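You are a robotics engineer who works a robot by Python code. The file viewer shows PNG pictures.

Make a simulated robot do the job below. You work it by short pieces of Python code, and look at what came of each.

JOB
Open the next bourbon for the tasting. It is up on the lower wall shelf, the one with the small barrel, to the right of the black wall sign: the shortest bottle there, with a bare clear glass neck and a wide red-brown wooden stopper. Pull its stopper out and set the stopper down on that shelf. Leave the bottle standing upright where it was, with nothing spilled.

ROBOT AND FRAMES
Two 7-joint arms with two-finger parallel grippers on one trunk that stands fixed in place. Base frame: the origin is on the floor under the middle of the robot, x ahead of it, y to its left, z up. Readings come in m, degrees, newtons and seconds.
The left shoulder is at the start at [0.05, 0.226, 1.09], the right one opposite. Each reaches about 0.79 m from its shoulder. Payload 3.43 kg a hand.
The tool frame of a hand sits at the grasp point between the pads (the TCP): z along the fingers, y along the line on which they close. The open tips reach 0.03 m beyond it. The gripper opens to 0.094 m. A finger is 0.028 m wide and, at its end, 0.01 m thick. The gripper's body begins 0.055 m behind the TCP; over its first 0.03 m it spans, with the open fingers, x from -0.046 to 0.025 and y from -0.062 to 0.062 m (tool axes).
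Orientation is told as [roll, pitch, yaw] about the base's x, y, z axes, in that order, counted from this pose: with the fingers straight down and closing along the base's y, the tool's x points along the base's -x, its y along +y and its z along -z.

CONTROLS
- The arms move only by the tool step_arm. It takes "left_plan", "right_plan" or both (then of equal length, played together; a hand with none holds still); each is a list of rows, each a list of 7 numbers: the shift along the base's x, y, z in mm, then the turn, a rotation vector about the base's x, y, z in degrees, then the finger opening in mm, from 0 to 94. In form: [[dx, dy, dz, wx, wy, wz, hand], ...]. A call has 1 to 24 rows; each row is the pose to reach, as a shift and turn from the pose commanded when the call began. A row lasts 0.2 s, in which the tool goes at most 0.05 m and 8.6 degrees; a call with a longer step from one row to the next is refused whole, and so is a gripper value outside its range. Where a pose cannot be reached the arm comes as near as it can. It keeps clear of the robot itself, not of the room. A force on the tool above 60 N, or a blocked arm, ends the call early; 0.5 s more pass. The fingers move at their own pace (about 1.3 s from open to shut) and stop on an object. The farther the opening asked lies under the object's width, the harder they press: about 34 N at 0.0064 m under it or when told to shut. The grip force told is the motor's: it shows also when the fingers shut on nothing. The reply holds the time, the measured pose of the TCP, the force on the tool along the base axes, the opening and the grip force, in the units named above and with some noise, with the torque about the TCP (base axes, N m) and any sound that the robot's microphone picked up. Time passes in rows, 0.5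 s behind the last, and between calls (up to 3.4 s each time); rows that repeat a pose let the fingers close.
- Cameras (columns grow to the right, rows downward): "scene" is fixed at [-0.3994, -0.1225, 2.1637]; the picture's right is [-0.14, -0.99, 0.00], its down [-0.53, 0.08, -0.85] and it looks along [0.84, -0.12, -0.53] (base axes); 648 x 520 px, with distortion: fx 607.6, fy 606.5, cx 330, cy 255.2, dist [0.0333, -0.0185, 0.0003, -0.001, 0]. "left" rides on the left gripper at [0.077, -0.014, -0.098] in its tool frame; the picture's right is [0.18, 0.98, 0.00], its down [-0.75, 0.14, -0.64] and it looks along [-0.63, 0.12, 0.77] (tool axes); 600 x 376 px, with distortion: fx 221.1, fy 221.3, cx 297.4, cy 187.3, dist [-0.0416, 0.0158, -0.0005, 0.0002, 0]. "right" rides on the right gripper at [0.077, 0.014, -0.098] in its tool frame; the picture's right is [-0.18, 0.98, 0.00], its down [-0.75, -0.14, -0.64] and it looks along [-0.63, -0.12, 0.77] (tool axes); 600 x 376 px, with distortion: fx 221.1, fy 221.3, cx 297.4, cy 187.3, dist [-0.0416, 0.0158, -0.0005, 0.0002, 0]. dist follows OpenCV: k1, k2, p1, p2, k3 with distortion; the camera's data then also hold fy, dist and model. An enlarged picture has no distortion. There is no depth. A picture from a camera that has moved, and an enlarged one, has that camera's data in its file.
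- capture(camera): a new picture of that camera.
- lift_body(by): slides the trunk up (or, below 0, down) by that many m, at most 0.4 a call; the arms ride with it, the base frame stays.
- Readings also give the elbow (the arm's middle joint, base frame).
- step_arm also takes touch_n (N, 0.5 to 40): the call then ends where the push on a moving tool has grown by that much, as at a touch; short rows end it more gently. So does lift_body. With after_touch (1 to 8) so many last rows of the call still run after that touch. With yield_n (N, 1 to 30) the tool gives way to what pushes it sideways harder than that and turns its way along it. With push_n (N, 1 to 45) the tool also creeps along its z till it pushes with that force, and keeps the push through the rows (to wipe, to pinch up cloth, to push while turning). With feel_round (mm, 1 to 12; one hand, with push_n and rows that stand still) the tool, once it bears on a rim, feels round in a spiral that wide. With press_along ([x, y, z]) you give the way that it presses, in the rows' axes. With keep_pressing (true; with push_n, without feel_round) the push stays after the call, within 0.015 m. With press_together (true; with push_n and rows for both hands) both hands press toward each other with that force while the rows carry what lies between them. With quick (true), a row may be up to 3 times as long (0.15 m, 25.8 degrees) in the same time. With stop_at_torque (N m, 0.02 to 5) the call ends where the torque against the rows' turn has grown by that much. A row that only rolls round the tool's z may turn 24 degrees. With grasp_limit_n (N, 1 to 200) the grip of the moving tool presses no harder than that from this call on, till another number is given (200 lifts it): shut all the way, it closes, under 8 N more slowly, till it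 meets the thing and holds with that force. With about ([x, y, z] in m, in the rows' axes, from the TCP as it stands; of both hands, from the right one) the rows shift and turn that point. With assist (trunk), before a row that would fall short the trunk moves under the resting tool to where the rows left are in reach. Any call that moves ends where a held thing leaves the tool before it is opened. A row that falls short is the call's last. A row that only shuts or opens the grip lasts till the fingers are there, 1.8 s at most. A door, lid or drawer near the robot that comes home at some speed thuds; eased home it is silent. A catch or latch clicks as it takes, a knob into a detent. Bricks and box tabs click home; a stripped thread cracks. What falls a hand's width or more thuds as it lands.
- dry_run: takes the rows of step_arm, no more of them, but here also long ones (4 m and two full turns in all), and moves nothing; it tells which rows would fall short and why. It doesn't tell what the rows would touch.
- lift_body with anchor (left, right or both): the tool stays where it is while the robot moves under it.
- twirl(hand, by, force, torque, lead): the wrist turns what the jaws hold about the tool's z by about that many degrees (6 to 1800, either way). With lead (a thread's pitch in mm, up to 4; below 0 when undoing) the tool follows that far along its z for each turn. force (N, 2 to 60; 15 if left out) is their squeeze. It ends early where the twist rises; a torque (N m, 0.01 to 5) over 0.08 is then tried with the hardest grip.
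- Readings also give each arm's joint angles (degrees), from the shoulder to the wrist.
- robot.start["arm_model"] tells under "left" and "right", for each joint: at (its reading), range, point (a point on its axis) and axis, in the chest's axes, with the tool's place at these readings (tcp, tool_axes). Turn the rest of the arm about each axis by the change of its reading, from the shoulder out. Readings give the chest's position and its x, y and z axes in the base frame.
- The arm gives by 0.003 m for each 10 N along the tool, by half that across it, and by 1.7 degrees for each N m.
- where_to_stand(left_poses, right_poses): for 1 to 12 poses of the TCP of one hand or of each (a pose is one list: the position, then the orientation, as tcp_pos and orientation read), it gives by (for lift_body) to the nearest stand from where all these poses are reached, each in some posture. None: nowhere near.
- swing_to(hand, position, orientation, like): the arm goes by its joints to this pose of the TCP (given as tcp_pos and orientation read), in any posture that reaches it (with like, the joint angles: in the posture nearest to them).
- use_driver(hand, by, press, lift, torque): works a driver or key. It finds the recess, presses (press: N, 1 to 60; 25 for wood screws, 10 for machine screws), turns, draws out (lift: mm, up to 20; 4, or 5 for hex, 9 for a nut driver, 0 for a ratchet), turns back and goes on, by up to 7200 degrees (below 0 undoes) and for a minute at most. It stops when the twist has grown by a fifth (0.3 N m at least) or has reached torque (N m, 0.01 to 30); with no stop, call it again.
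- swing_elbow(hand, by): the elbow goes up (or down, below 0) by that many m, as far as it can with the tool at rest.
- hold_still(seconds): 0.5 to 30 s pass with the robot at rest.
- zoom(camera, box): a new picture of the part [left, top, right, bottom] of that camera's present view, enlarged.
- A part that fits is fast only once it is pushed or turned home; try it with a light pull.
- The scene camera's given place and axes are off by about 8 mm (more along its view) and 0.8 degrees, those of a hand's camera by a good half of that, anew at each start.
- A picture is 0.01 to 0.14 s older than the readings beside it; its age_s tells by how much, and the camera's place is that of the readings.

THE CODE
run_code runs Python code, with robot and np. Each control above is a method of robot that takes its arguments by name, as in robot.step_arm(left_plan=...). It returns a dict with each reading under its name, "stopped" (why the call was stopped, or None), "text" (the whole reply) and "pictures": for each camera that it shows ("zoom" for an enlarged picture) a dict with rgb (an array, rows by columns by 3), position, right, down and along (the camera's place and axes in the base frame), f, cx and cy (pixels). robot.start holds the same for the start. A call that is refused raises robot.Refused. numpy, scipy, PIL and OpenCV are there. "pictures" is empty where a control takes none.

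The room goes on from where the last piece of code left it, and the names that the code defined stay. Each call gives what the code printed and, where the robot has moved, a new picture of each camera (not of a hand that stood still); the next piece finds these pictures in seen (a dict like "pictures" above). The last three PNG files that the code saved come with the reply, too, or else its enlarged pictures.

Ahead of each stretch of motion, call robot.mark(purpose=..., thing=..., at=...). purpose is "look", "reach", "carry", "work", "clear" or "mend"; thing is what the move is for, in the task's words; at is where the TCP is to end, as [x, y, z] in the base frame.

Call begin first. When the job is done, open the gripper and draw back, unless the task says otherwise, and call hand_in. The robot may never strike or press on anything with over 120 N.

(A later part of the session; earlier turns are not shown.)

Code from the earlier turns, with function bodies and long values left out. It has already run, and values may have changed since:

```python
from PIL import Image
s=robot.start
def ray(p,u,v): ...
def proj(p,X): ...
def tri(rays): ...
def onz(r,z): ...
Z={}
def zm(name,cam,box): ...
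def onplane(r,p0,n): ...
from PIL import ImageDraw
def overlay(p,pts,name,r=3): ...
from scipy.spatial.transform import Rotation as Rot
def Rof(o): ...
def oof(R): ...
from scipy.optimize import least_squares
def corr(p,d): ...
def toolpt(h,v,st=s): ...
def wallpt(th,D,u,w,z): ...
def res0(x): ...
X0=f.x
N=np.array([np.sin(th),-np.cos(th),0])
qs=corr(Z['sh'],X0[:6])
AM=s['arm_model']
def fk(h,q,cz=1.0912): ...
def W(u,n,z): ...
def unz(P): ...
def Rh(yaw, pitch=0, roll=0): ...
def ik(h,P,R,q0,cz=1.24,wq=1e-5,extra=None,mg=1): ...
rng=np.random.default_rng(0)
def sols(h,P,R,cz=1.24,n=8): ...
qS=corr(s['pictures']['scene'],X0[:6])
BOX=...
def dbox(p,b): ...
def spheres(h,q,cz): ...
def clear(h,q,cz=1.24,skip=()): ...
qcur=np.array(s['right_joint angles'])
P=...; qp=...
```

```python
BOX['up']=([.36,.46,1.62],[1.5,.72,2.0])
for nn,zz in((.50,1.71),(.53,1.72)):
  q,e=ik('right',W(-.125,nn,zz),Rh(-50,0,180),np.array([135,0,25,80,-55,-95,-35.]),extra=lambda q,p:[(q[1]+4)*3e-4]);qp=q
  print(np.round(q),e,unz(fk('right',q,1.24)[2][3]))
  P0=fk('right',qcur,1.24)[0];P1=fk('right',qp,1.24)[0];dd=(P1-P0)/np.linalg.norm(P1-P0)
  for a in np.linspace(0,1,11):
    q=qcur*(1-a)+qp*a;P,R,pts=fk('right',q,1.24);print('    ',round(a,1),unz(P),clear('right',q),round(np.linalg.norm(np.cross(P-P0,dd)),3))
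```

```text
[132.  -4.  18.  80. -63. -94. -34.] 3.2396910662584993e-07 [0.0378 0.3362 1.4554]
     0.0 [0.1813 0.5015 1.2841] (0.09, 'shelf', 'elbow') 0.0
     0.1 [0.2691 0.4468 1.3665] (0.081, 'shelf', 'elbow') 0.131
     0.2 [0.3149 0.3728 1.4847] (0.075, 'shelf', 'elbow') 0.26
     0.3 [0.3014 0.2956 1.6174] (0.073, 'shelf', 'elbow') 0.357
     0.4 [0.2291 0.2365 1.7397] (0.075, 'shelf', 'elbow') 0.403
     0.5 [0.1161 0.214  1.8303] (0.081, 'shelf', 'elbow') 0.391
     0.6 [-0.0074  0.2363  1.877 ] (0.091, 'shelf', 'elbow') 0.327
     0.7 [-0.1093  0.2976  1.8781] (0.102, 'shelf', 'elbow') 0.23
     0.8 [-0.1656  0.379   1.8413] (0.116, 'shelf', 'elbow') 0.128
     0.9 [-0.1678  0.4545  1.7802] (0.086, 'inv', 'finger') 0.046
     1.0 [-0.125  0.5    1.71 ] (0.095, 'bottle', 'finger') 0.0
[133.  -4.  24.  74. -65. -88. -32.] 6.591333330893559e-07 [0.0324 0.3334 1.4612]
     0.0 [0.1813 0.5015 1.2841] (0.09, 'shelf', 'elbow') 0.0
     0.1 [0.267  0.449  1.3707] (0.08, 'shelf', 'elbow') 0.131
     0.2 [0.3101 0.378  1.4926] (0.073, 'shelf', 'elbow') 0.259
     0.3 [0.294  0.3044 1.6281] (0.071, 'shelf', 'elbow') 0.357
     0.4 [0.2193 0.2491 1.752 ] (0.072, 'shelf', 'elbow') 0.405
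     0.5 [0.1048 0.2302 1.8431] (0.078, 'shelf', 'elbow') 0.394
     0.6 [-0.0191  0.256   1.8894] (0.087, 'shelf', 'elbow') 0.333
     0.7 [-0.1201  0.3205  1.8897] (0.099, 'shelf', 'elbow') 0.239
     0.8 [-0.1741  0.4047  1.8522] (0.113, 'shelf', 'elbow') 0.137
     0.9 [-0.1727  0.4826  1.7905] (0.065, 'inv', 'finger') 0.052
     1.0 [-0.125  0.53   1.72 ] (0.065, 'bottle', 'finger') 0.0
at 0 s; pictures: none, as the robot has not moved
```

```python
from scipy.optimize import minimize
qp,e=ik('right',W(-.125,.51,1.715),Rh(-50,0,180),np.array([135,0,25,80,-55,-95,-35.]),extra=lambda q,p:[(q[1]+4)*3e-4])
def seg(h,qa,qb,n=9,cz=1.24):
    Q=[qa*(1-a)+qb*a for a in np.linspace(0,1,n)];Ps=np.array([fk(h,q,cz)[0] for q in Q])
    dd=Ps[-1]-Ps[0];dd/=np.linalg.norm(dd)
    return Q,Ps,np.linalg.norm(np.cross(Ps-Ps[0],dd),axis=1).max(),np.linalg.norm(np.diff(Ps,axis=0),axis=1).sum()
def cost(qv):
    c=0
    for qa,qb in((qcur,qv),(qv,qp)):
        Q,Ps,dev,L=seg('right',qa,qb,7)
        U=unz(Ps)
        c+=L+0.006*np.linalg.norm((qa-qb)*[1,1,.7,.8,.3,.4,.2])+50*max(0,dev-.14)**2+30*(np.maximum(0,U[:,1]-.53)**2).sum()
    return c
f=minimize(cost,(qcur+qp)/2-[30,0,0,0,0,0,0],method='L-BFGS-B',options=dict(maxiter=40,eps=1e-3));qv=f.x;print(np.round(qv),f.fun)
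for qa,qb in((qcur,qv),(qv,qp)):
    Q,Ps,dev,L=seg('right',qa,qb);print(dev,L)
    for q,P in zip(Q,Ps): print('  ',P,unz(P),clear('right',q),fk('right',q,1.24)[2][5])
```

```text
[101.  39. -20.  64. -31.  48. -95.] 1.792594041705465
0.12762631692931772 0.5316709955323358
   [ 0.4829 -0.226   1.2841] [0.1813 0.5015 1.2841] (0.09, 'shelf', 'elbow') [ 0.483  -0.2261  1.4741]
   [ 0.4904 -0.1876  1.3167] [0.2137 0.4796 1.3167] (0.094, 'shelf', 'elbow') [ 0.4742 -0.2405  1.4985]
   [ 0.4923 -0.1566  1.3627] [0.237  0.459  1.3627] (0.099, 'shelf', 'elbow') [ 0.4648 -0.2591  1.5203]
   [ 0.4885 -0.1376  1.4196] [0.2478 0.443  1.4196] (0.093, 'shelf', 'fore') [ 0.4548 -0.2816  1.5389]
   [ 0.4795 -0.1345  1.4836] [0.2436 0.4343 1.4836] (0.087, 'shelf', 'fore') [ 0.4445 -0.3074  1.554 ]
   [ 0.466  -0.1494  1.5497] [0.2235 0.4354 1.5497] (0.075, 'shelf', 'fore') [ 0.434  -0.3361  1.5651]
   [ 0.4495 -0.1833  1.6128] [0.1879 0.4477 1.6128] (0.064, 'shelf', 'fore') [ 0.4236 -0.3671  1.5721]
   [ 0.4317 -0.235   1.6674] [0.1387 0.4716 1.6674] (0.048, 'shelf', 'fore') [ 0.4132 -0.3998  1.5746]
   [ 0.4143 -0.3018  1.7089] [0.0791 0.5064 1.7089] (0.032, 'shelf', 'fore') [ 0.4031 -0.4336  1.5725]
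0.13690311957331294 0.4223984030623489
   [ 0.4143 -0.3018  1.7089] [0.0791 0.5064 1.7089] (0.032, 'shelf', 'fore') [ 0.4031 -0.4336  1.5725]
   [ 0.3842 -0.3217  1.7753] [0.0437 0.4992 1.7753] (0.035, 'shelf', 'fore') [ 0.3759 -0.4088  1.6066]
   [ 0.3478 -0.354   1.823 ] [-0.0047  0.4962  1.823 ] (0.039, 'shelf', 'fore') [ 0.3449 -0.3869  1.6359]
   [ 0.3122 -0.3932  1.8485] [-0.0577  0.4988  1.8485] (0.044, 'shelf', 'fore') [ 0.3116 -0.3679  1.6602]
   [ 0.2837 -0.4325  1.8513] [-0.1056  0.5063  1.8513] (0.051, 'shelf', 'fore') [ 0.2772 -0.3515  1.6796]
   [ 0.2665 -0.4638  1.834 ] [-0.1399  0.5163  1.834 ] (0.064, 'shelf', 'fore') [ 0.2429 -0.3373  1.6943]
   [ 0.2614 -0.4801  1.8014] [-0.155   0.5242  1.8014] (0.077, 'inv', 'finger') [ 0.2099 -0.3249  1.7047]
   [ 0.2655 -0.4758  1.7598] [-0.1491  0.5241  1.7598] (0.066, 'bottle', 'finger') [ 0.1789 -0.3137  1.7114]
   [ 0.2726 -0.4488  1.715 ] [-0.125  0.51   1.715] (0.085, 'bottle', 'finger') [ 0.1505 -0.3032  1.7151]
at 0 s; pictures: none, as the robot has not moved
```

```python
for qv in (np.array([101,27,-10,66,-35,45,-95.]),np.array([95,25,-5,68,-30,45,-95.])):
  print(qv)
  for qa,qb in((qcur,qv),(qv,qp)):
    Q,Ps,dev,L=seg('right',qa,qb);print(dev,L)
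    for q,P in zip(Q,Ps): print('  ',P,unz(P),clear('right',q))
```

```text
[101.  27. -10.  66. -35.  45. -95.]
0.1562390997675751 0.5964343210763893
   [ 0.4829 -0.226   1.2841] [0.1813 0.5015 1.2841] (0.09, 'shelf', 'elbow')
   [ 0.4893 -0.1742  1.3228] [0.2225 0.4693 1.3228] (0.094, 'shelf', 'elbow')
   [ 0.4865 -0.1307  1.3756] [0.2512 0.4366 1.3756] (0.099, 'shelf', 'elbow')
   [ 0.475  -0.1014  1.4396] [0.2638 0.4078 1.4396] (0.103, 'shelf', 'fore')
   [ 0.4567 -0.0913  1.5103] [0.2581 0.3877 1.5103] (0.1, 'shelf', 'fore')
   [ 0.4348 -0.1034  1.5819] [0.234  0.3808 1.5819] (0.097, 'shelf', 'fore')
   [ 0.4127 -0.1385  1.6482] [0.1935 0.3899 1.6482] (0.09, 'shelf', 'fore')
   [ 0.3943 -0.1949  1.7028] [0.1407 0.4167 1.7028] (0.083, 'shelf', 'fore')
   [ 0.383  -0.2683  1.7405] [0.0807 0.4606 1.7405] (0.073, 'shelf', 'fore')
0.12839137591991998 0.38776405090047394
   [ 0.383  -0.2683  1.7405] [0.0807 0.4606 1.7405] (0.073, 'shelf', 'fore')
   [ 0.3596 -0.2996  1.7951] [0.042  0.4661 1.7951] (0.072, 'shelf', 'fore')
   [ 0.3336 -0.3397  1.8323] [-0.0047  0.4761  1.8323] (0.07, 'shelf', 'fore')
   [ 0.3092 -0.3831  1.8498] [-0.0527  0.4895  1.8498] (0.068, 'shelf', 'fore')
   [ 0.2897 -0.4237  1.848 ] [-0.0951  0.5044  1.848 ] (0.073, 'shelf', 'fore')
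   [ 0.2774 -0.455   1.8291] [-0.126   0.5178  1.8291] (0.082, 'shelf', 'fore')
   [ 0.2722 -0.4717  1.7972] [-0.1415  0.5259  1.7972] (0.079, 'bottle', 'finger')
   [ 0.2719 -0.4701  1.7574] [-0.1405  0.5246  1.7574] (0.066, 'bottle', 'finger')
   [ 0.2726 -0.4488  1.715 ] [-0.125  0.51   1.715] (0.085, 'bottle', 'finger')
[ 95.  25.  -5.  68. -30.  45. -95.]
0.17186046618111755 0.6033152760323339
   [ 0.4829 -0.226   1.2841] [0.1813 0.5015 1.2841] (0.09, 'shelf', 'elbow')
   [ 0.4872 -0.1696  1.3202] [0.2242 0.4646 1.3202] (0.097, 'shelf', 'elbow')
   [ 0.4817 -0.1227  1.3713] [0.2535 0.4276 1.3713] (0.106, 'shelf', 'elbow')
   [ 0.4678 -0.0924  1.4344] [0.2652 0.3963 1.4344] (0.113, 'shelf', 'fore')
   [ 0.4486 -0.0838  1.5045] [0.2577 0.3767 1.5045] (0.113, 'shelf', 'fore')
   [ 0.4278 -0.1002  1.5749] [0.2313 0.3735 1.5749] (0.111, 'shelf', 'fore')
   [ 0.4095 -0.1419  1.6385] [0.1888 0.39   1.6385] (0.107, 'wall', 'wrist')
   [ 0.3974 -0.2062  1.6881] [0.1349 0.4269 1.6881] (0.085, 'wall', 'wrist')
   [ 0.3945 -0.2876  1.7175] [0.0752 0.4824 1.7175] (0.061, 'wall', 'wrist')
0.11853295450406484 0.36155938763659384
   [ 0.3945 -0.2876  1.7175] [0.0752 0.4824 1.7175] (0.061, 'wall', 'wrist')
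   [ 0.3785 -0.3174  1.7716] [0.0429 0.4921 1.7716] (0.085, 'shelf', 'fore')
   [ 0.3584 -0.3547  1.8097] [0.0022 0.5043 1.8097] (0.082, 'shelf', 'fore')
   [ 0.3371 -0.3945  1.8296] [-0.041   0.5173  1.8296] (0.077, 'shelf', 'fore')
   [ 0.3175 -0.431   1.8314] [-0.0807  0.5292  1.8314] (0.075, 'shelf', 'fore')
   [ 0.3015 -0.4588  1.8167] [-0.1117  0.5375  1.8167] (0.082, 'shelf', 'fore')
   [ 0.2897 -0.4729  1.7893] [-0.1299  0.5391  1.7893] (0.064, 'bottle', 'finger')
   [ 0.281  -0.47    1.7538] [-0.134   0.5309  1.7538] (0.06, 'bottle', 'finger')
   [ 0.2726 -0.4488  1.715 ] [-0.125  0.51   1.715] (0.085, 'bottle', 'finger')
at 0 s; pictures: none, as the robot has not moved
```

```python
def L(v): return [float(x) for x in v]
def show(r,hs=('right',)):
    global last
    last=r
    print('t',r.get('t'),'stopped',r['stopped'],'chest',r.get('chest position'))
    for h in hs:
        if h+'_tcp_pos' in r:
            print(' ',h,r[h+'_tcp_pos'],'unz',unz(r[h+'_tcp_pos']),r[h+'_orientation'],'F',r[h+'_contact_force'],'M',r[h+'_moment'],'w',r[h+'_grip_width'],r[h+'_grasp_force'])
            print('    q',r[h+'_joint angles'],'elbow',unz(r[h+'_elbow']),clear(h,np.array(r[h+'_joint angles']),r['chest position'][2],skip=('finger','body','cam','w2')))
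Pp=W(-.125,.51,1.715)
robot.mark(purpose='reach',thing="the bourbon bottle's stopper",at=L(Pp))
r=robot.lift_body(by=0.148);show(r)
cz=r['chest position'][2]
qv=np.array([101,27,-10,66,-35,45,-95.]);Pv,Rv,_=fk('right',qv,cz)
U,_,Vt=np.linalg.svd(Rv);Rv=U@Vt
r=robot.swing_to(hand='right',position=L(Pv),orientation=L(oof(Rv)),like=L(qv));show(r);print(r['text'])
if r['stopped'] is None and np.abs(np.array(r['right_joint angles'])-qv).max()<6:
    r=robot.swing_to(hand='right',position=L(Pp),orientation=L(oof(Rh(-50,-1,180))),like=L(qp));show(r)
```

```text
t 2.4 stopped None chest [0.0011, -0.0003, 1.2377]
  right [0.4835, -0.2255, 1.2819] unz [0.182  0.5015 1.2819] [0.0, 0.1, -0.1] F [0.2, -0.7, -0.3] M [0.02, 0.0, 0.02] w 0.094 0.0
    q [113.7, 37.7, -82.4, 77.3, -75.3, 115.1, -135.8] elbow [-0.0828  0.4772  1.343 ] (0.093, 'shelf', 'elbow')
t 5.1 stopped None chest [0.001, -0.0002, 1.2377]
  right [0.3834, -0.2697, 1.7381] unz [0.08   0.4619 1.7381] [143.2, 9.0, 23.2] F [0.0, -0.2, 1.1] M [0.0, 0.02, 0.02] w 0.094 0.2
    q [100.9, 27.0, -10.0, 65.9, -34.6, 45.3, -95.3] elbow [-0.0314  0.4786  1.3078] (0.074, 'shelf', 'fore')
t: 5.1
left_tcp_pos: [0.3805, 0.2271, 1.4358]
left_orientation: [-0.1, 0.0, 0.0]
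left_contact_force: [0.6, -0.4, 0.8]
left_moment: [0.0, 0.0, 0.01]
left_grip_width: 0.094
left_grasp_force: 0.0
left_joint angles: [158.4, 30.0, -124.4, 71.2, 141.3, -115.1, 34.8]
left_elbow: [0.1613, 0.3649, 1.4885]
right_tcp_pos: [0.3834, -0.2697, 1.7381]
right_orientation: [143.2, 9.0, 23.2]
right_contact_force: [0.0, -0.2, 1.1]
right_moment: [0.0, 0.02, 0.02]
right_grip_width: 0.094
right_grasp_force: 0.2
right_joint angles: [100.9, 27.0, -10.0, 65.9, -34.6, 45.3, -95.3]
right_elbow: [0.3165, -0.3604, 1.3078]
trunk travel left (down, up): [-0.266, 0.001]
chest position: [0.001, -0.0002, 1.2377]
chest axes: [[1.0, 0.0, -0.0001], [0.0, 1.0, -0.0001], [0.0001, 0.0001, 1.0]]
t 8.8 stopped None chest [0.001, -0.0003, 1.2379]
  right [0.2717, -0.4479, 1.715] unz [-0.125   0.5087  1.715 ] [-171.3, -88.9, 121.4] F [-0.5, 0.7, 0.1] M [0.01, 0.01, -0.01] w 0.094 0.1
    q [131.8, -3.9, 20.0, 78.2, -62.9, -91.4, -33.3] elbow [0.0362 0.3368 1.4566] (0.128, 'shelf', 'fore')
at 9 s; pictures: scene, right, left
```

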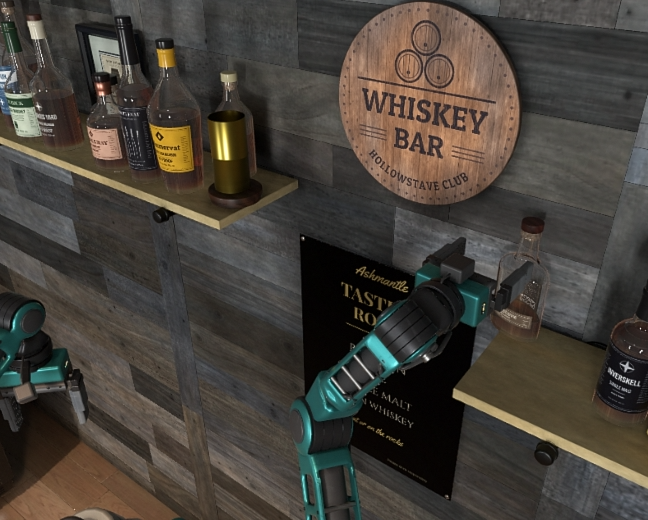

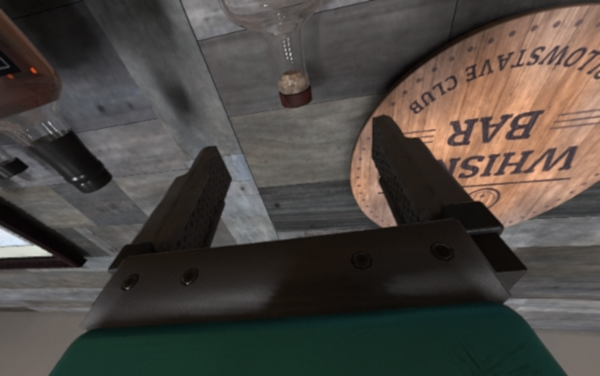

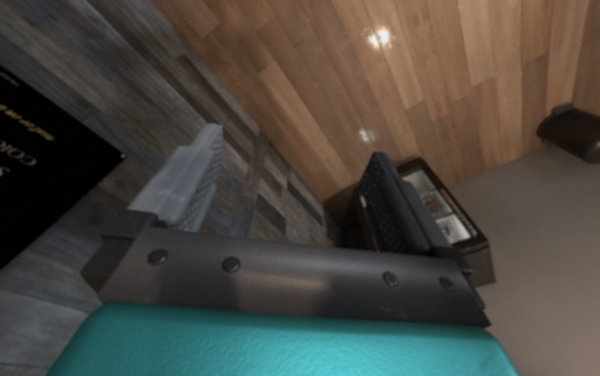

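```python
st1=last;seen1=dict(seen)
zm('h1','right',[220,20,370,114]);zm('g3','scene',[430,222,550,318]);zm('h1w','right',[160,0,480,200]);
```

```text
at 9 s; pictures: h1.png, g3.png, h1w.png
```

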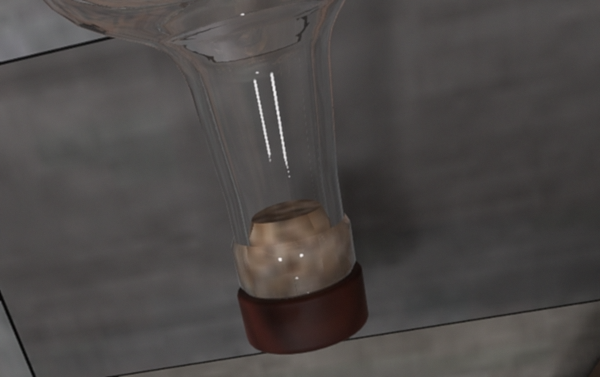

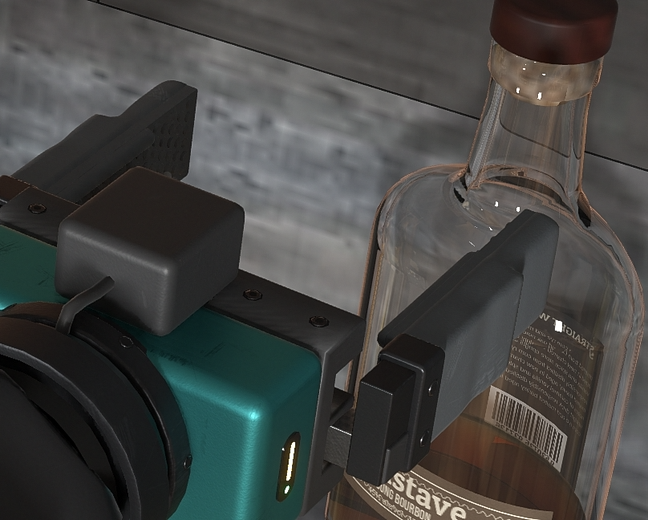

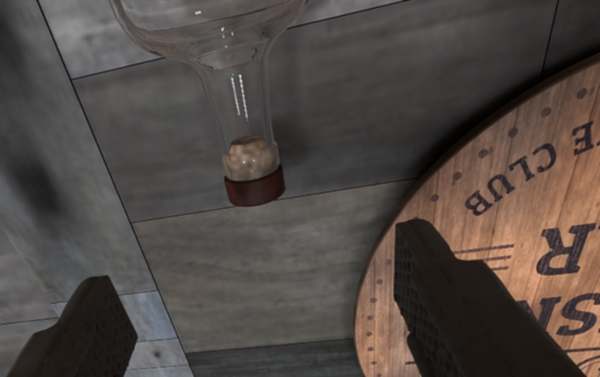

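```python
ang=np.linspace(0,2*np.pi,721)
def circ(c,r,z): return np.stack([c[0]+r*np.cos(ang),c[1]+r*np.sin(ang),np.full_like(ang,z)],1)
def dcurve(uv,pts):
    out=[]
    a=uv[:-1];b=uv[1:];ab=b-a
    for p in np.array(pts,float):
        t=np.clip(((p-a)*ab).sum(1)/(ab*ab).sum(1),0,1);dv=p-a-ab*t[:,None];i=np.argmin((dv**2).sum(1))
        out.append((ab[i,0]*dv[i,1]-ab[i,1]*dv[i,0])/np.linalg.norm(ab[i]))
    return np.array(out)
def side(q,uv,c):
    o,d=ray(q,*uv);d2=d[:2]/np.linalg.norm(d[:2]);v=np.array(c[:2])-o[:2];return abs(v[0]*d2[1]-v[1]*d2[0])
def res1(x):
    r=list(res0(x[:31]));ds,dr=x[:6],x[6:12];th,D=x[18:20];w,g,zt,a,b,xb,zb=x[24:31]
    cx,cy,rc,z0,z1,wo,uj,zj1,zj2=x[31:40]
    def ob(nm,d,X,uv,sg): r.extend((proj(corr(Z[nm],d),X)[0]-uv)/sg)
    ob('g3',ds,toolpt('right',(-w,g,zt),st1),(196,88),3);ob('g3',ds,toolpt('right',(w,g,zt),st1),(189,172),4);ob('g3',ds,toolpt('right',(-w,-g,zt),st1),(527,209),4)
    for y,uv in((a,(37,208)),(-b,(252,294)),(-a,(318,321))): ob('g3',ds,toolpt('right',(-xb,y,zb),st1),uv,3)
    ob('b',ds,wallpt(th,D,uj,wo,zj1),(582,237),1.5);ob('b',ds,wallpt(th,D,uj,wo,zj2),(629,60),1.5)
    ob('h1w',dr,wallpt(th,D,uj,wo,zj1),(71,79),1.5);ob('h1w',dr,wallpt(th,D,uj,wo,zj2),(131,222),1.5)
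    q=corr(Z['top'],ds);c=(cx,cy)
    r.extend(dcurve(proj(q,circ(c,rc-.0003,z0)),[(250,194),(280,208),(320,215),(360,212),(385,203)])/2)
    r.extend(dcurve(proj(q,circ(c,rc-.001,z1)),[(245,100),(270,89),(305,85),(350,91),(385,107)])/2)
    r.extend([(side(q,uv,c)-rc)/.0003 for uv in((235,135),(403,160))])
    q=corr(Z['h1'],dr)
    r.extend(dcurve(proj(q,circ(c,rc-.001,z1)),[(250,343),(270,352),(295,353),(330,346),(355,334)])/2)
    r.extend(dcurve(proj(q,circ(c,rc-.0015,z0)),[(265,298),(295,297),(330,286)])/2)
    r.extend([(side(q,uv,c)-rc)/.0003 for uv in((243,318),(365,290))])
    return np.array(r)
f=least_squares(res1,np.r_[X0,.37,-.565,.0185,1.71,1.725,-.01,-.23,1.66,1.76],x_scale=.01,max_nfev=25);X1=f.x
print(f.cost,np.round(f.fun[95:],1));print(X1[:18].reshape(3,6));print(np.degrees(X1[18]),X1[19:31]);print(X1[31:])
th,D=X1[18:20];T=np.array([np.cos(th),np.sin(th),0]);N=np.array([np.sin(th),-np.cos(th),0])
C=np.array([X1[31],X1[32],0]);print('cap unz',unz(C),'wall n',D-X1[36])
q=corr(Z['h1'],X1[6:12])
def prof(q,uv,C):
    o,d=ray(q,*uv);t=((C[:2]-o[:2])@d[:2])/(d[:2]@d[:2]);return round(side(q,uv,C),4),round((o+t*d)[2],4)
for nm,uv in(('lipL',(234,250)),('lipR',(350,220)),('neckL',(229,225)),('neckR',(340,195)),('nL',(210,150)),('nR',(333,120)),('nL',(186,80)),('nR',(330,50)),('shL',(165,55)),('shR',(340,10)),('corkL',(252,220)),('corkR',(320,204))): print(nm,prof(q,uv,C))
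qb=corr(Z['b'],X1[:6]);qs=corr(Z['sh'],X1[:6])
for uv in((235,230),(408,285),(207,400),(372,455)): print('body',prof(qb,uv,C))
for zs in(1.50,1.51,1.52):
    print(zs,'FL',unz(onz(ray(qs,177,268),zs)),'back',unz(onz(ray(qb,378,437),zs)),[unz(onz(ray(qb,*uv),zs))[:2] for uv in((207,415),(240,462),(290,486),(345,492),(367,480))])
```

```text
16.409765711900032 [ 0.1  0.1 -0.6 -0.3 -0.3 -0.3 -0.1  0.3  0.1  0.4  0.2  0.2 -0.  -0.4 -0.1  0.  -0.1 -0.3 -0.4  0.2 -0.   0.3 -0.1 -0.7 -0.3  1.3 -0.4 -0.3 -0.1
 -0.5 -0.3  0.9 -0.9  0.3 -0.1 -0.4 -0.4  0.6 -0.2  0.3 -0.7 -0.4]
[[ 0.0053  0.0025 -0.0148  0.0184  0.005   0.0069]
 [ 0.0015 -0.0017  0.0077 -0.0037 -0.0075  0.0017]
 [-0.0001 -0.0013  0.0022 -0.0001  0.002   0.0025]]
44.971818725968134 [ 0.6908  0.3542 -0.0519  0.969   1.5171  0.0132  0.048   0.0303  0.0394  0.0216  0.0235 -0.0639]
[ 0.3682 -0.563   0.0169  1.7122  1.7261 -0.0094 -0.2407  1.6563  1.7467]
cap unz [-0.1374  0.6585  0.    ] wall n 0.7002294097007254
lipL (np.float64(0.015), np.float64(1.7022))
lipR (np.float64(0.0155), np.float64(1.7013))
neckL (np.float64(0.0148), np.float64(1.6963))
neckR (np.float64(0.014), np.float64(1.6952))
nL (np.float64(0.0151), np.float64(1.6794))
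nR (np.float64(0.015), np.float64(1.6791))
nL (np.float64(0.0169), np.float64(1.6648))
nR (np.float64(0.0166), np.float64(1.6656))
shL (np.float64(0.0202), np.float64(1.6593))
shR (np.float64(0.02), np.float64(1.6589))
corkL (np.float64(0.0088), np.float64(1.6965))
corkR (np.float64(0.0087), np.float64(1.6963))
body (np.float64(0.0396), np.float64(1.6352))
body (np.float64(0.0417), np.float64(1.6225))
body (np.float64(0.0396), np.float64(1.5345))
body (np.float64(0.0422), np.float64(1.5222))
1.5 FL [-0.1154  0.4801  1.5   ] back [-0.1687  0.7143  1.5   ] [array([-0.0899,  0.6799]), array([-0.1196,  0.6529]), array([-0.1474,  0.6494]), array([-0.1713,  0.661 ]), array([-0.1767,  0.6767])]
1.51 FL [-0.1194  0.4699  1.51  ] back [-0.1719  0.7006  1.51  ] [array([-0.0943,  0.6667]), array([-0.1235,  0.6401]), array([-0.1509,  0.6367]), array([-0.1744,  0.6481]), array([-0.1798,  0.6636])]
1.52 FL [-0.1234  0.4597  1.52  ] back [-0.1751  0.6869  1.52  ] [array([-0.0986,  0.6535]), array([-0.1274,  0.6273]), array([-0.1544,  0.6239]), array([-0.1776,  0.6352]), array([-0.1828,  0.6504])]
at 9 s; pictures: none, as the robot has not moved
```

```python
def pose(h): return np.array(last[h+'_tcp_pos']),Rof(last[h+'_orientation'])
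def rows_to(h,P,R,g,n,g0=None,smooth=True):
    p0,r0=pose(h);dv=(np.array(P)-p0)*1000;w=np.zeros(3) if R is None else Rot.from_matrix(R@r0.T).as_rotvec(degrees=True)
    out=[]
    for i in range(1,n+1):
        a=i/n
        if smooth:a=a*a*(3-2*a)
        out.append(L(np.r_[dv*a,w*a,g if g0 is None else g0+(g-g0)*i/n]))
    return out
Rg=Rh(-50,0,180);Pg=C+[0,0,1.727]-0.008*Rg[:,2]
robot.mark(purpose='reach',thing="the bourbon bottle's stopper",at=L(Pg))
r=robot.step_arm(right_plan=rows_to('right',Pg-0.055*Rg[:,2],Rg,56,5,94));show(r)
st2=last;zm('h2','right',[210,60,390,173]);
```

```text
t 10.1 stopped None chest [0.0009, -0.0003, 1.2379]
  right [0.3292, -0.5159, 1.7277] unz [-0.1317  0.5976  1.7277] [60.3, -89.7, -110.2] F [-0.4, -0.3, -0.1] M [0.02, 0.01, -0.02] w 0.0558 0.0
    q [133.7, 4.5, 24.1, 61.7, -58.8, -81.4, -25.8] elbow [0.0002 0.3637 1.4591] (0.078, 'shelf', 'fore')
at 10 s; pictures: scene, right, h2.png
```

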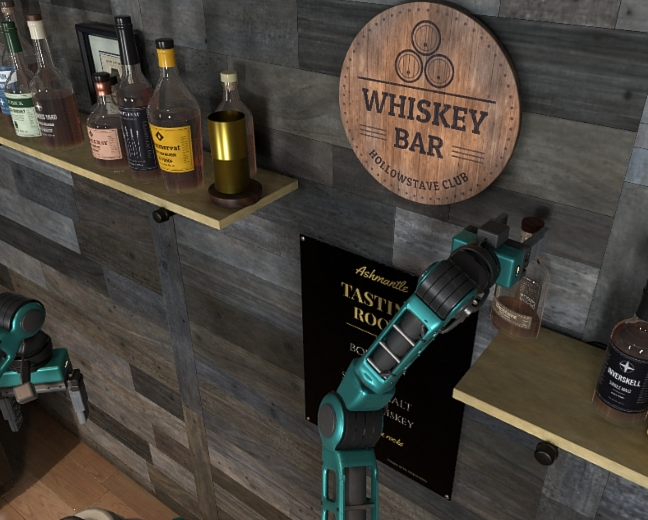

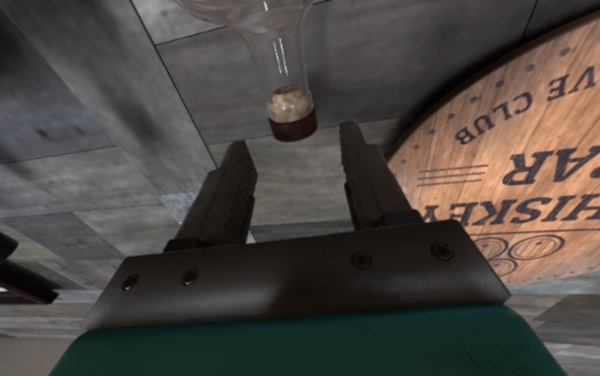

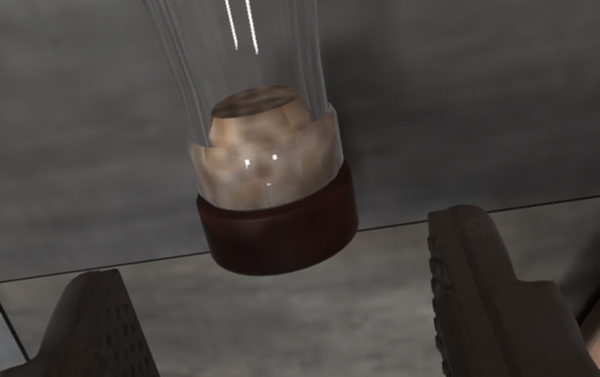

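```python
def draw(p,curves,name,gain=1.0):
    im=Image.fromarray(np.clip(p['rgb']*gain,0,255).astype('uint8'));d=ImageDraw.Draw(im)
    for c in curves:
        for u,v in proj(p,c): d.point([u,v],fill=(0,255,0))
    im.save(name+'.png')
def pads(h,st):
    g=st[h+'_grip_width']/2+.001
    return [np.array([toolpt(h,(x,sg*g,.030),st) for x in np.linspace(-.0135,.0135,15)]+[toolpt(h,(.0135,sg*g,z),st) for z in np.linspace(-.02,.03,26)]) for sg in(-1,1)]
draw(corr(Z['h2'],X1[6:12]),[circ(C,.0169,1.7122)[::8],circ(C,.016,1.7261)[::8],circ(C,.0088,1.696)[::12]]+pads('right',st2),'ov',1.7)
```

```text
at 10 s; pictures: ov.png
```

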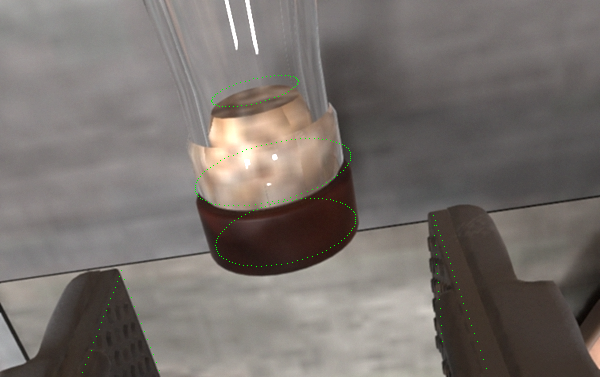

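```python
r=robot.step_arm(right_plan=rows_to('right',Pg,Rg,50,5,56));show(r)
st3=last;zm('h3','right',[200,110,400,235]);
draw(corr(Z['h3'],X1[6:12]),[circ(C,.0169,1.7122)[::8],circ(C,.016,1.7261)[::8],circ(C,.0088,1.698)[::12]]+pads('right',st3),'h3',1.7)
zm('g4','scene',[470,195,590,350]);
p,R=pose('right');print('cap in tool',R.T@(C+[0,0,1.7122]-p))
```

```text
t 11.6 stopped None chest [0.0009, -0.0002, 1.2379]
  right [0.3642, -0.5574, 1.7273] unz [-0.1363  0.6517  1.7273] [-112.4, -89.9, 62.3] F [0.6, -0.2, 1.0] M [-0.03, 0.01, 0.01] w 0.0496 0.0
    q [134.5, 9.7, 25.5, 51.4, -56.7, -74.2, -21.8] elbow [-0.0227  0.3799  1.4608] (0.05, 'shelf', 'fore')
cap in tool [ 0.0151 -0.0005  0.0068]
at 12 s; pictures: scene, right, h3.png, g4.png
```

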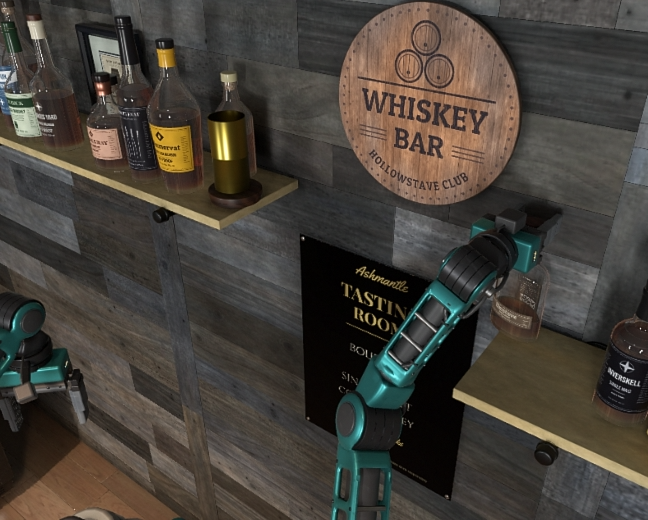

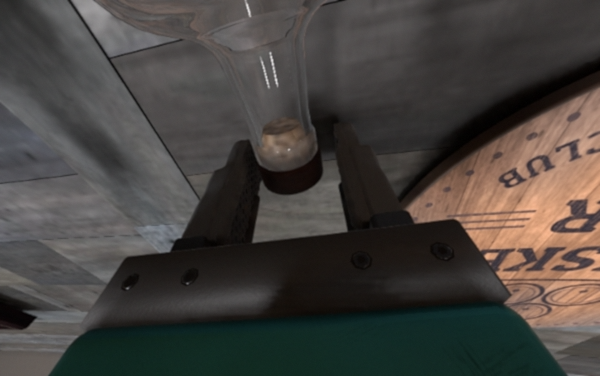

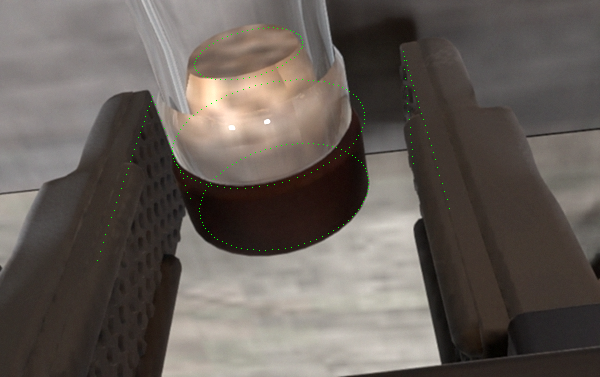

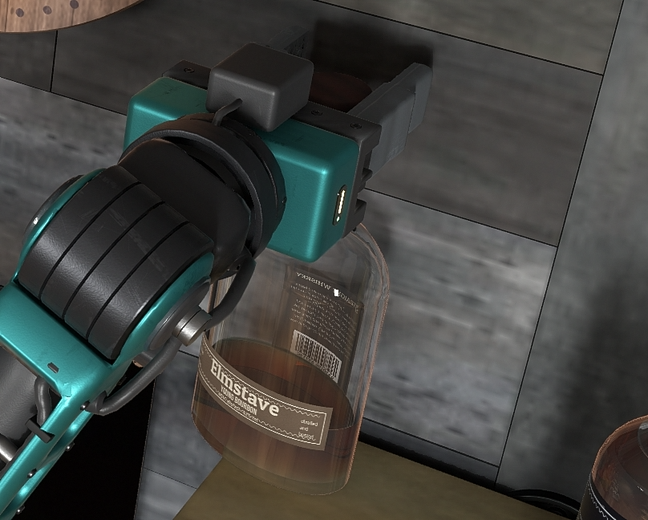

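```python
zm('base0','scene',[472,280,559,350])
robot.mark(purpose='work',thing="the bourbon bottle's stopper",at=L(Pg+[0,0,.03]))
dy=-0.0005*Rg[:,1]*1000
r=robot.step_arm(right_plan=[[dy[0],dy[1],-.5,0,0,0,42],[dy[0],dy[1],-.5,0,0,0,0]],grasp_limit_n=25);show(r)
zm('h4','right',[200,110,400,235])
if r['stopped'] is None and r['right_grip_width']>0.028:
    r=robot.step_arm(right_plan=[[0,0,z,0,0,0,0] for z in(1,2,3,4,4,4)]);show(r)
zm('h5','right',[200,110,400,235]);zm('base1','scene',[472,280,559,350]);
```

```text
t 13.0 stopped None chest [0.0009, -0.0003, 1.2379]
  right [0.3616, -0.5565, 1.7258] unz [-0.1375  0.6493  1.7258] [-143.1, -89.9, 92.8] F [-0.4, -0.9, -0.2] M [0.0, 0.02, 0.0] w 0.0359 20.3
    q [134.2, 9.7, 25.3, 51.9, -56.9, -74.2, -21.7] elbow [-0.0236  0.3792  1.4593] (0.049, 'shelf', 'fore')
t 14.3 stopped None chest [0.0, 0.0001, 1.2379]
  right [0.3638, -0.5578, 1.7283] unz [-0.1369  0.6517  1.7283] [-30.7, -89.8, -19.5] F [0.3, -0.1, -6.2] M [0.02, 0.04, -0.03] w 0.0359 20.3
    q [135.1, 10.0, 25.1, 50.2, -57.1, -74.0, -21.0] elbow [-0.0272  0.3779  1.4625] (0.05, 'shelf', 'fore')
at 14 s; pictures: scene, right, h4.png, h5.png, base1.png
```

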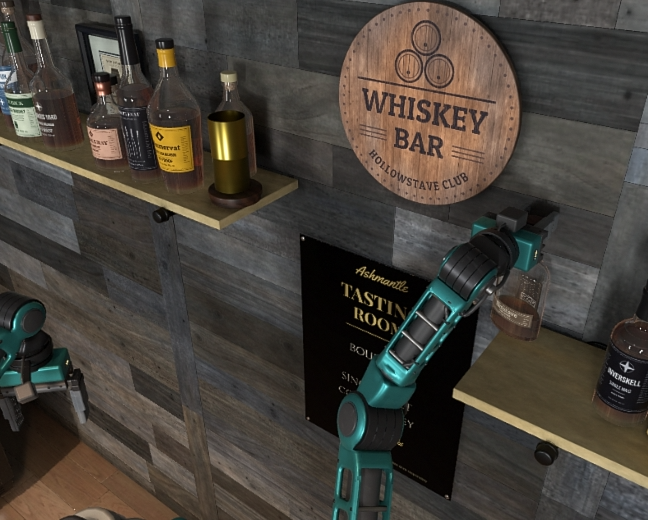

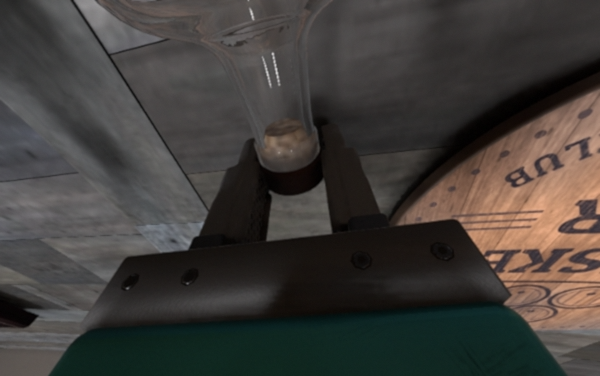

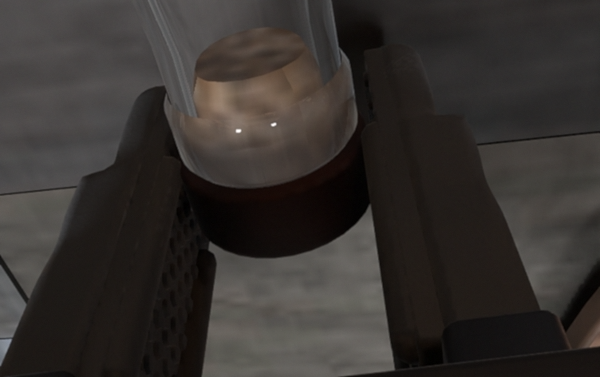

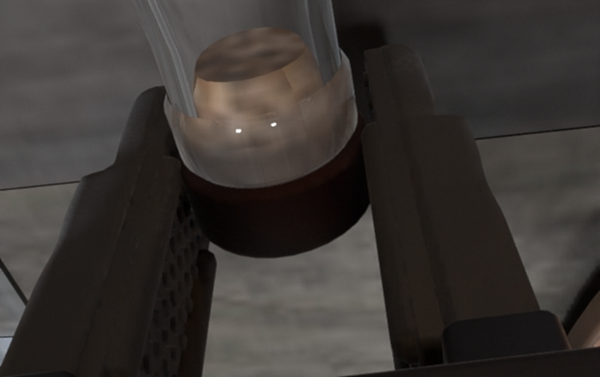

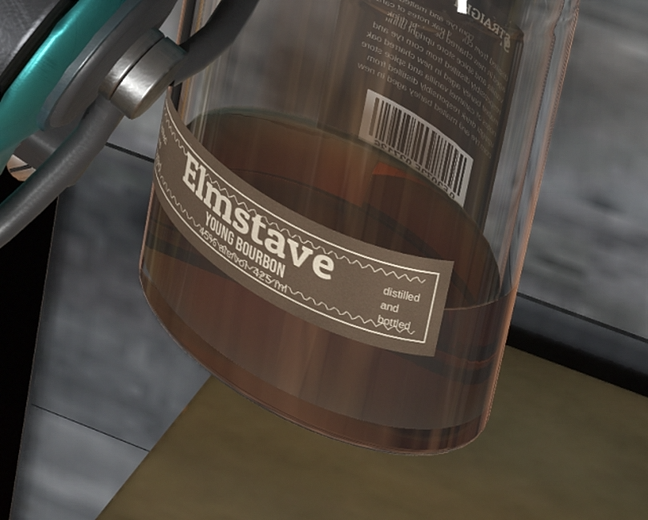

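```python
robot.mark(purpose='carry',thing="the bourbon bottle",at=L(Pg))
r=robot.step_arm(right_plan=[[0,0,z,0,0,0,0] for z in(-1.5,-3,-4,-4.2)]+[[0,0,-4.2,0,0,0,50]]);show(r)
zm('base2','scene',[472,280,559,350]);zm('h6','right',[200,110,400,235])
draw(corr(Z['h6'],X1[6:12]),[circ(C,.0169,1.7122)[::8],circ(C,.016,1.7261)[::8],circ(C,.0088,1.698)[::12]],'h6',1.7)
def jac(h,q,cz):
    P,R,_=fk(h,q,cz);J=np.zeros((6,7))
    for i in range(7):
        q2=q.copy();q2[i]+=.01;P2,R2,_=fk(h,q2,cz);J[:3,i]=(P2-P)/.01;J[3:,i]=Rot.from_matrix(R2@R.T).as_rotvec()/.01
    return P,R,J
def track(h,q,poses,cz=1.238):
    q=np.array(q,float);out=[];rg=np.array(AM[h]['range'],float)
    for Pt,Rt in poses:
        for it in range(5):
            P,R,J=jac(h,q,cz);e=np.r_[Pt-P,Rot.from_matrix(Rt@R.T).as_rotvec()]
            if np.abs(e).max()<1e-4:break
            q=np.clip(q+np.linalg.pinv(J)@e,rg[:,0],rg[:,1])
        out.append(q.copy())
    return out
def lin(P0,R0_,P1,R1,n):
    w=Rot.from_matrix(R1@R0_.T).as_rotvec()
    return [(P0+(P1-P0)*a,Rot.from_rotvec(w*a).as_matrix()@R0_) for a in np.linspace(0,1,n+1)[1:]]
print(track('right',st1['right_joint angles'],lin(Pp,Rg,Pg,Rg,10))[-1],st3['right_joint angles'])
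```

```text
t 15.6 stopped None chest [-0.0007, 0.0008, 1.2387]
  right [0.3625, -0.5567, 1.7267] unz [-0.137   0.65    1.7267] [-158.0, -89.8, 107.7] F [0.3, 0.1, 0.4] M [0.02, 0.0, 0.02] w 0.0496 0.0
    q [134.2, 9.7, 25.2, 51.9, -56.8, -74.2, -21.8] elbow [-0.0238  0.3802  1.4591] (0.05, 'shelf', 'fore')
[134.8858   9.5015  26.1217  50.9804 -57.5657 -73.8201 -21.6529] [134.5, 9.7, 25.5, 51.4, -56.7, -74.2, -21.8]
at 16 s; pictures: scene, right, base2.png, h6.png
```

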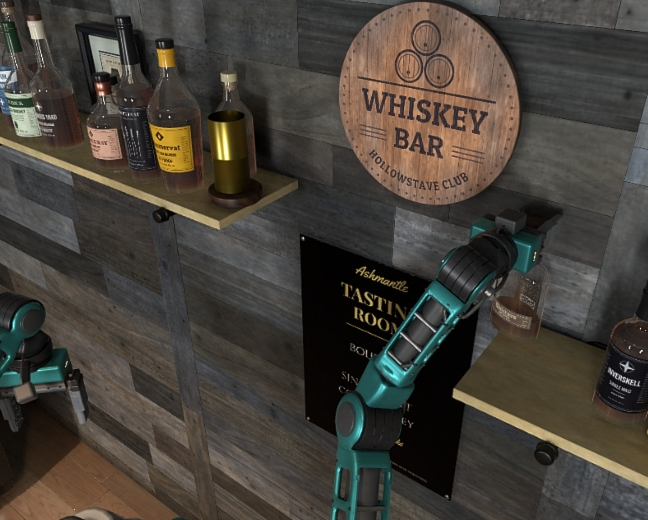

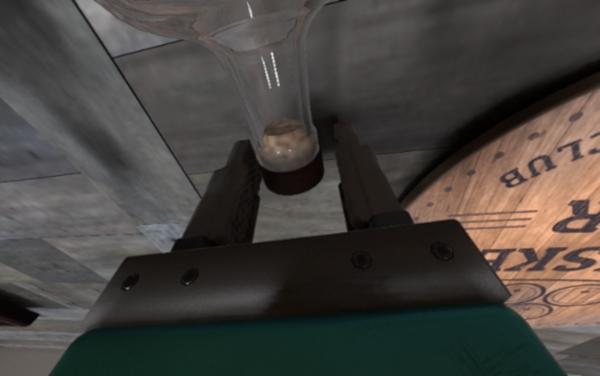

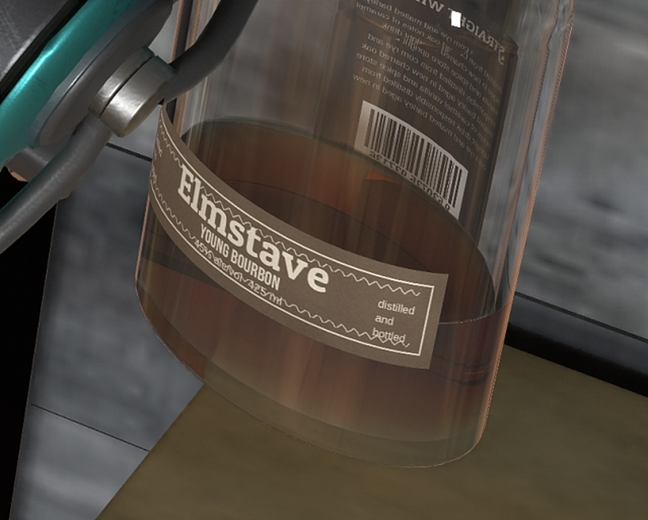

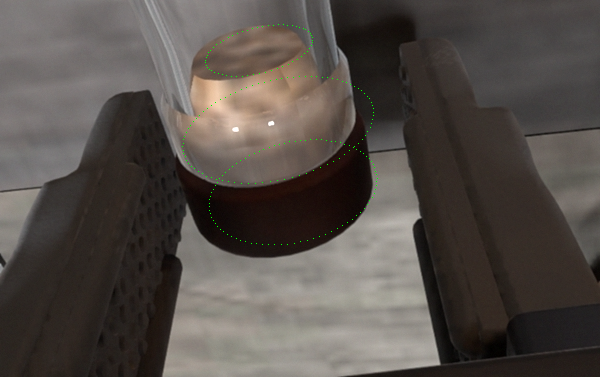

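```python
for st in(st1,st2,st3,last):
    P,R,_=fk('right',np.array(st['right_joint angles']),1.238);print(P-np.array(st['right_tcp_pos']),Rot.from_matrix(R@Rof(st['right_orientation']).T).as_rotvec(degrees=True))
print([robot.capture(camera='right')['pictures']['right']['position'] for i in range(3)])
BOX['shelf']=([-1.2,.466,1.488],[-.119,.72,1.514])
def Rr(y,p=0): return Rh(y,p,180)
def sim(h,q,way,cz=1.238,skip=('finger','body','cam','w2')):
    q=np.array(q,float)
    for tag,P,R in way:
        p0,r0,_=fk(h,q,cz);Q=track(h,q,lin(p0,r0,P,R,8),cz);q=Q[-1];p,r_,pts=fk(h,q,cz)
        print(f'{tag:8s}',np.round(q),'err',round(np.linalg.norm(p-P),4),'elb',unz(pts[3]),min(clear(h,x,cz,skip) for x in Q))
    return q
bb=BOX.pop('bottle')
M=np.array([.47,-.22,0])
for yn in(-50,-60):
  print(yn)
  sim('right',last['right_joint angles'],[('neck',C+[0,0,1.690]-.008*Rr(yn)[:,2],Rr(yn)),('lift',C+[0,0,1.705]-.008*Rr(yn)[:,2],Rr(yn)),('out',W(0,.59,1.705),Rr(-35)),('meet',M+[0,0,1.60],Rr(5)),('pull',M+[0,0,1.68],Rr(5)),('over',W(-.19,.53,1.62),Rr(-80)),('place',W(-.19,.53,1.54),Rr(-80))])
```

```text
[ 0.001  -0.0005 -0.0007] [-0.0883 -0.018   0.0262]
[-0.001  -0.001  -0.0011] [-0.0142  0.0478 -0.0404]
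[-0.0005  0.0012 -0.0011] [-0.0299  0.0307  0.2673]
[-0.0003  0.0001 -0.0009] [-0.0342  0.0876 -0.0354]
[array([ 0.3105, -0.4723,  1.6503]), array([ 0.3105, -0.4723,  1.6503]), array([ 0.3105, -0.4723,  1.6503])]
-50
neck     [127.   8.  27.  65. -54. -77. -28.] err 0.0001 elb [0.0037 0.392  1.4317] (0.047, 'shelf', 'fore')
lift     [130.   8.  27.  60. -55. -76. -25.] err 0.0 elb [-0.0072  0.3871  1.4432] (0.047, 'shelf', 'fore')
out      [126.  -6.  27.  68. -53. -84. -23.] err 0.0 elb [0.0581 0.344  1.4311] (0.059, 'shelf', 'fore')
meet     [ 107.  -23.   28.   96.  -26. -102.  -28.] err 0.0204 elb [0.1412 0.3046 1.3396] (0.138, 'shelf', 'fore')
pull     [121. -19.  30.  75. -25. -97. -21.] err 0.0 elb [0.1086 0.3015 1.403 ] (0.15, 'shelf', 'wrist')
over     [109.  13.   6.  98. -67. -90. -28.] err 0.0 elb [0.0198 0.4384 1.3507] (0.063, 'shelf', 'fore')
place    [ 94.  13.  10. 115. -65. -92. -31.] err 0.0 elb [0.0318 0.4532 1.2795] (0.057, 'shelf', 'fore')
-60
neck     [124.   8.  22.  64. -62. -74. -19.] err 0.0 elb [0.0102 0.3986 1.4202] (0.054, 'shelf', 'fore')
lift     [127.   9.  22.  58. -63. -73. -17.] err 0.0 elb [-0.0003  0.3932  1.4331] (0.058, 'shelf', 'fore')
out      [126.  -6.  27.  68. -53. -84. -23.] err 0.0 elb [0.058  0.3443 1.431 ] (0.068, 'shelf', 'fore')
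meet     [ 107.  -23.   28.   96.  -26. -102.  -28.] err 0.0203 elb [0.1412 0.3046 1.3396] (0.137, 'shelf', 'fore')
pull     [121. -19.  30.  75. -25. -97. -21.] err 0.0 elb [0.1085 0.3015 1.403 ] (0.15, 'shelf', 'wrist')
over     [109.  13.   6.  98. -67. -90. -28.] err 0.0 elb [0.0198 0.4385 1.3507] (0.063, 'shelf', 'fore')
place    [ 94.  13.  10. 115. -65. -92. -31.] err 0.0 elb [0.0317 0.4532 1.2795] (0.057, 'shelf', 'fore')
at 16 s; pictures: none, as the robot has not moved
```

```python
qq=corr(Z['base'],X1[:6])
def oval(c,a,b,psi,z,ex=2.):
    x=a*np.sign(np.cos(ang))*np.abs(np.cos(ang))**(2/ex);y=b*np.sign(np.sin(ang))*np.abs(np.sin(ang))**(2/ex)
    return np.stack([c[0]+x*np.cos(psi)-y*np.sin(psi),c[1]+x*np.sin(psi)+y*np.cos(psi),np.full_like(ang,z)],1)
for pts,z0 in(([(186,132),(200,120),(230,115),(280,119),(340,138),(400,170),(450,207),(480,250),(495,290),(490,314),(445,320)],1.56),([(137,290),(145,315),(170,350),(205,381),(260,417),(330,449),(400,464),(440,463),(470,452),(483,438)],1.514)):
    f=least_squares(lambda x:dcurve(proj(qq,oval(C,*x)),pts),[.042,.024,.7,z0,2.3],x_scale=[.01,.01,.1,.01,1]);print(f.x,np.degrees(f.x[2]),np.round(f.fun,1))
```

```text
[0.0443 0.0271 0.3461 1.5572 1.8424] 19.83083890333062 [-3.5 -1.6 -0.2  2.3  2.1 -0.3  0.5 -2.8  0.9  5.6 -3.5]
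[0.0479 0.0303 0.3719 1.5201 1.9745] 21.307290113852346 [-0.9  0.4  0.7 -0.3 -0.5  0.5 -0.  -0.2 -0.1  0.5]
at 16 s; pictures: none, as the robot has not moved
```

```python
yn=-62
ql=np.array([158.4,30,-124.4,71.2,141.3,-115,34.8])
for M,ym,zn in((np.array([.45,-.26,0]),0,1.63),(np.array([.43,-.25,0]),3,1.66),(np.array([.45,-.25,0]),8,1.66)):
  print(M,ym,zn,unz(M))
  sim('right',last['right_joint angles'],[('neck',C+[0,0,1.690]-.01*Rr(yn)[:,2],Rr(yn)),('out',W(-.06,.58,1.705),Rr(-50)),('meet',M+[0,0,zn]-.01*Rr(ym)[:,2],Rr(ym)),('pull',M+[0,0,zn+.065]-.01*Rr(ym)[:,2],Rr(ym))])
  Rl=Rr(ym-97)
  sim('left',ql,[('Lpre',M+[0,0,zn-.12]-.13*Rl[:,2],Rl),('Lgrip',M+[0,0,zn-.12]-.01*Rl[:,2],Rl)])
zm('head','scene',[20,440,160,520]);
```

```text
[ 0.45 -0.26  0.  ] 0 1.63 [0.1346 0.502  0.    ]
neck     [123.   8.  21.  63. -63. -74. -18.] err 0.0 elb [0.0119 0.3994 1.4181] (0.055, 'shelf', 'fore')
out      [125.  -3.  21.  70. -61. -84. -22.] err 0.0 elb [0.0505 0.3568 1.4278] (0.069, 'shelf', 'fore')
meet     [ 117.  -23.   34.   93.  -35. -102.  -33.] err 0.0127 elb [0.1265 0.2922 1.381 ] (0.131, 'shelf', 'fore')
pull     [127. -19.  35.  75. -34. -98. -26.] err 0.0 elb [0.0943 0.2909 1.4272] (0.147, 'shelf', 'wrist')
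Lpre     [112.   9. -70.  58. 158. -50. -48.] err 0.0 elb [0.411  0.0538 1.3575] (0.145, 'up', 'wrist')
Lgrip    [116. -13. -70.  37. 158. -49. -52.] err 0.0 elb [0.3183 0.1203 1.3708] (0.108, 'up', 'wrist')
[ 0.43 -0.25  0.  ] 3 1.66 [0.1275 0.4808 0.    ]
neck     [123.   8.  21.  63. -63. -74. -18.] err 0.0 elb [0.0119 0.3994 1.4181] (0.055, 'shelf', 'fore')
out      [125.  -3.  21.  70. -61. -84. -22.] err 0.0 elb [0.0505 0.3568 1.4278] (0.069, 'shelf', 'fore')
meet     [ 124.  -23.   37.   87.  -35. -104.  -32.] err 0.0079 elb [0.1129 0.2795 1.4094] (0.133, 'shelf', 'fore')
pull     [134. -18.  38.  67. -34. -98. -25.] err 0.0 elb [0.073  0.2793 1.4541] (0.166, 'shelf', 'fore')
Lpre     [117.  13. -71.  65. 157. -45. -41.] err 0.0 elb [0.4173 0.0289 1.3785] (0.161, 'up', 'wrist')
Lgrip    [120.  -8. -72.  45. 156. -43. -44.] err 0.0 elb [0.3314 0.1006 1.3913] (0.114, 'up', 'wrist')
[ 0.45 -0.25  0.  ] 8 1.66 [0.1417 0.4949 0.    ]
neck     [123.   8.  21.  63. -63. -74. -18.] err 0.0 elb [0.0119 0.3994 1.4181] (0.055, 'shelf', 'fore')
out      [125.  -3.  21.  70. -61. -84. -22.] err 0.0 elb [0.0505 0.3568 1.4278] (0.069, 'shelf', 'fore')
meet     [ 125.  -23.   41.   84.  -32. -102.  -34.] err 0.0 elb [0.1105 0.2801 1.4124] (0.132, 'shelf', 'fore')
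pull     [135. -16.  42.  63. -31. -96. -27.] err 0.0 elb [0.0667 0.2854 1.4573] (0.158, 'shelf', 'fore')
Lpre     [118.  14. -73.  67. 152. -40. -37.] err 0.0 elb [0.4196 0.022  1.3823] (0.166, 'up', 'wrist')
Lgrip    [120.  -8. -73.  44. 152. -40. -40.] err 0.0 elb [0.3299 0.1006 1.3925] (0.112, 'up', 'wrist')
at 16 s; pictures: head.png
```

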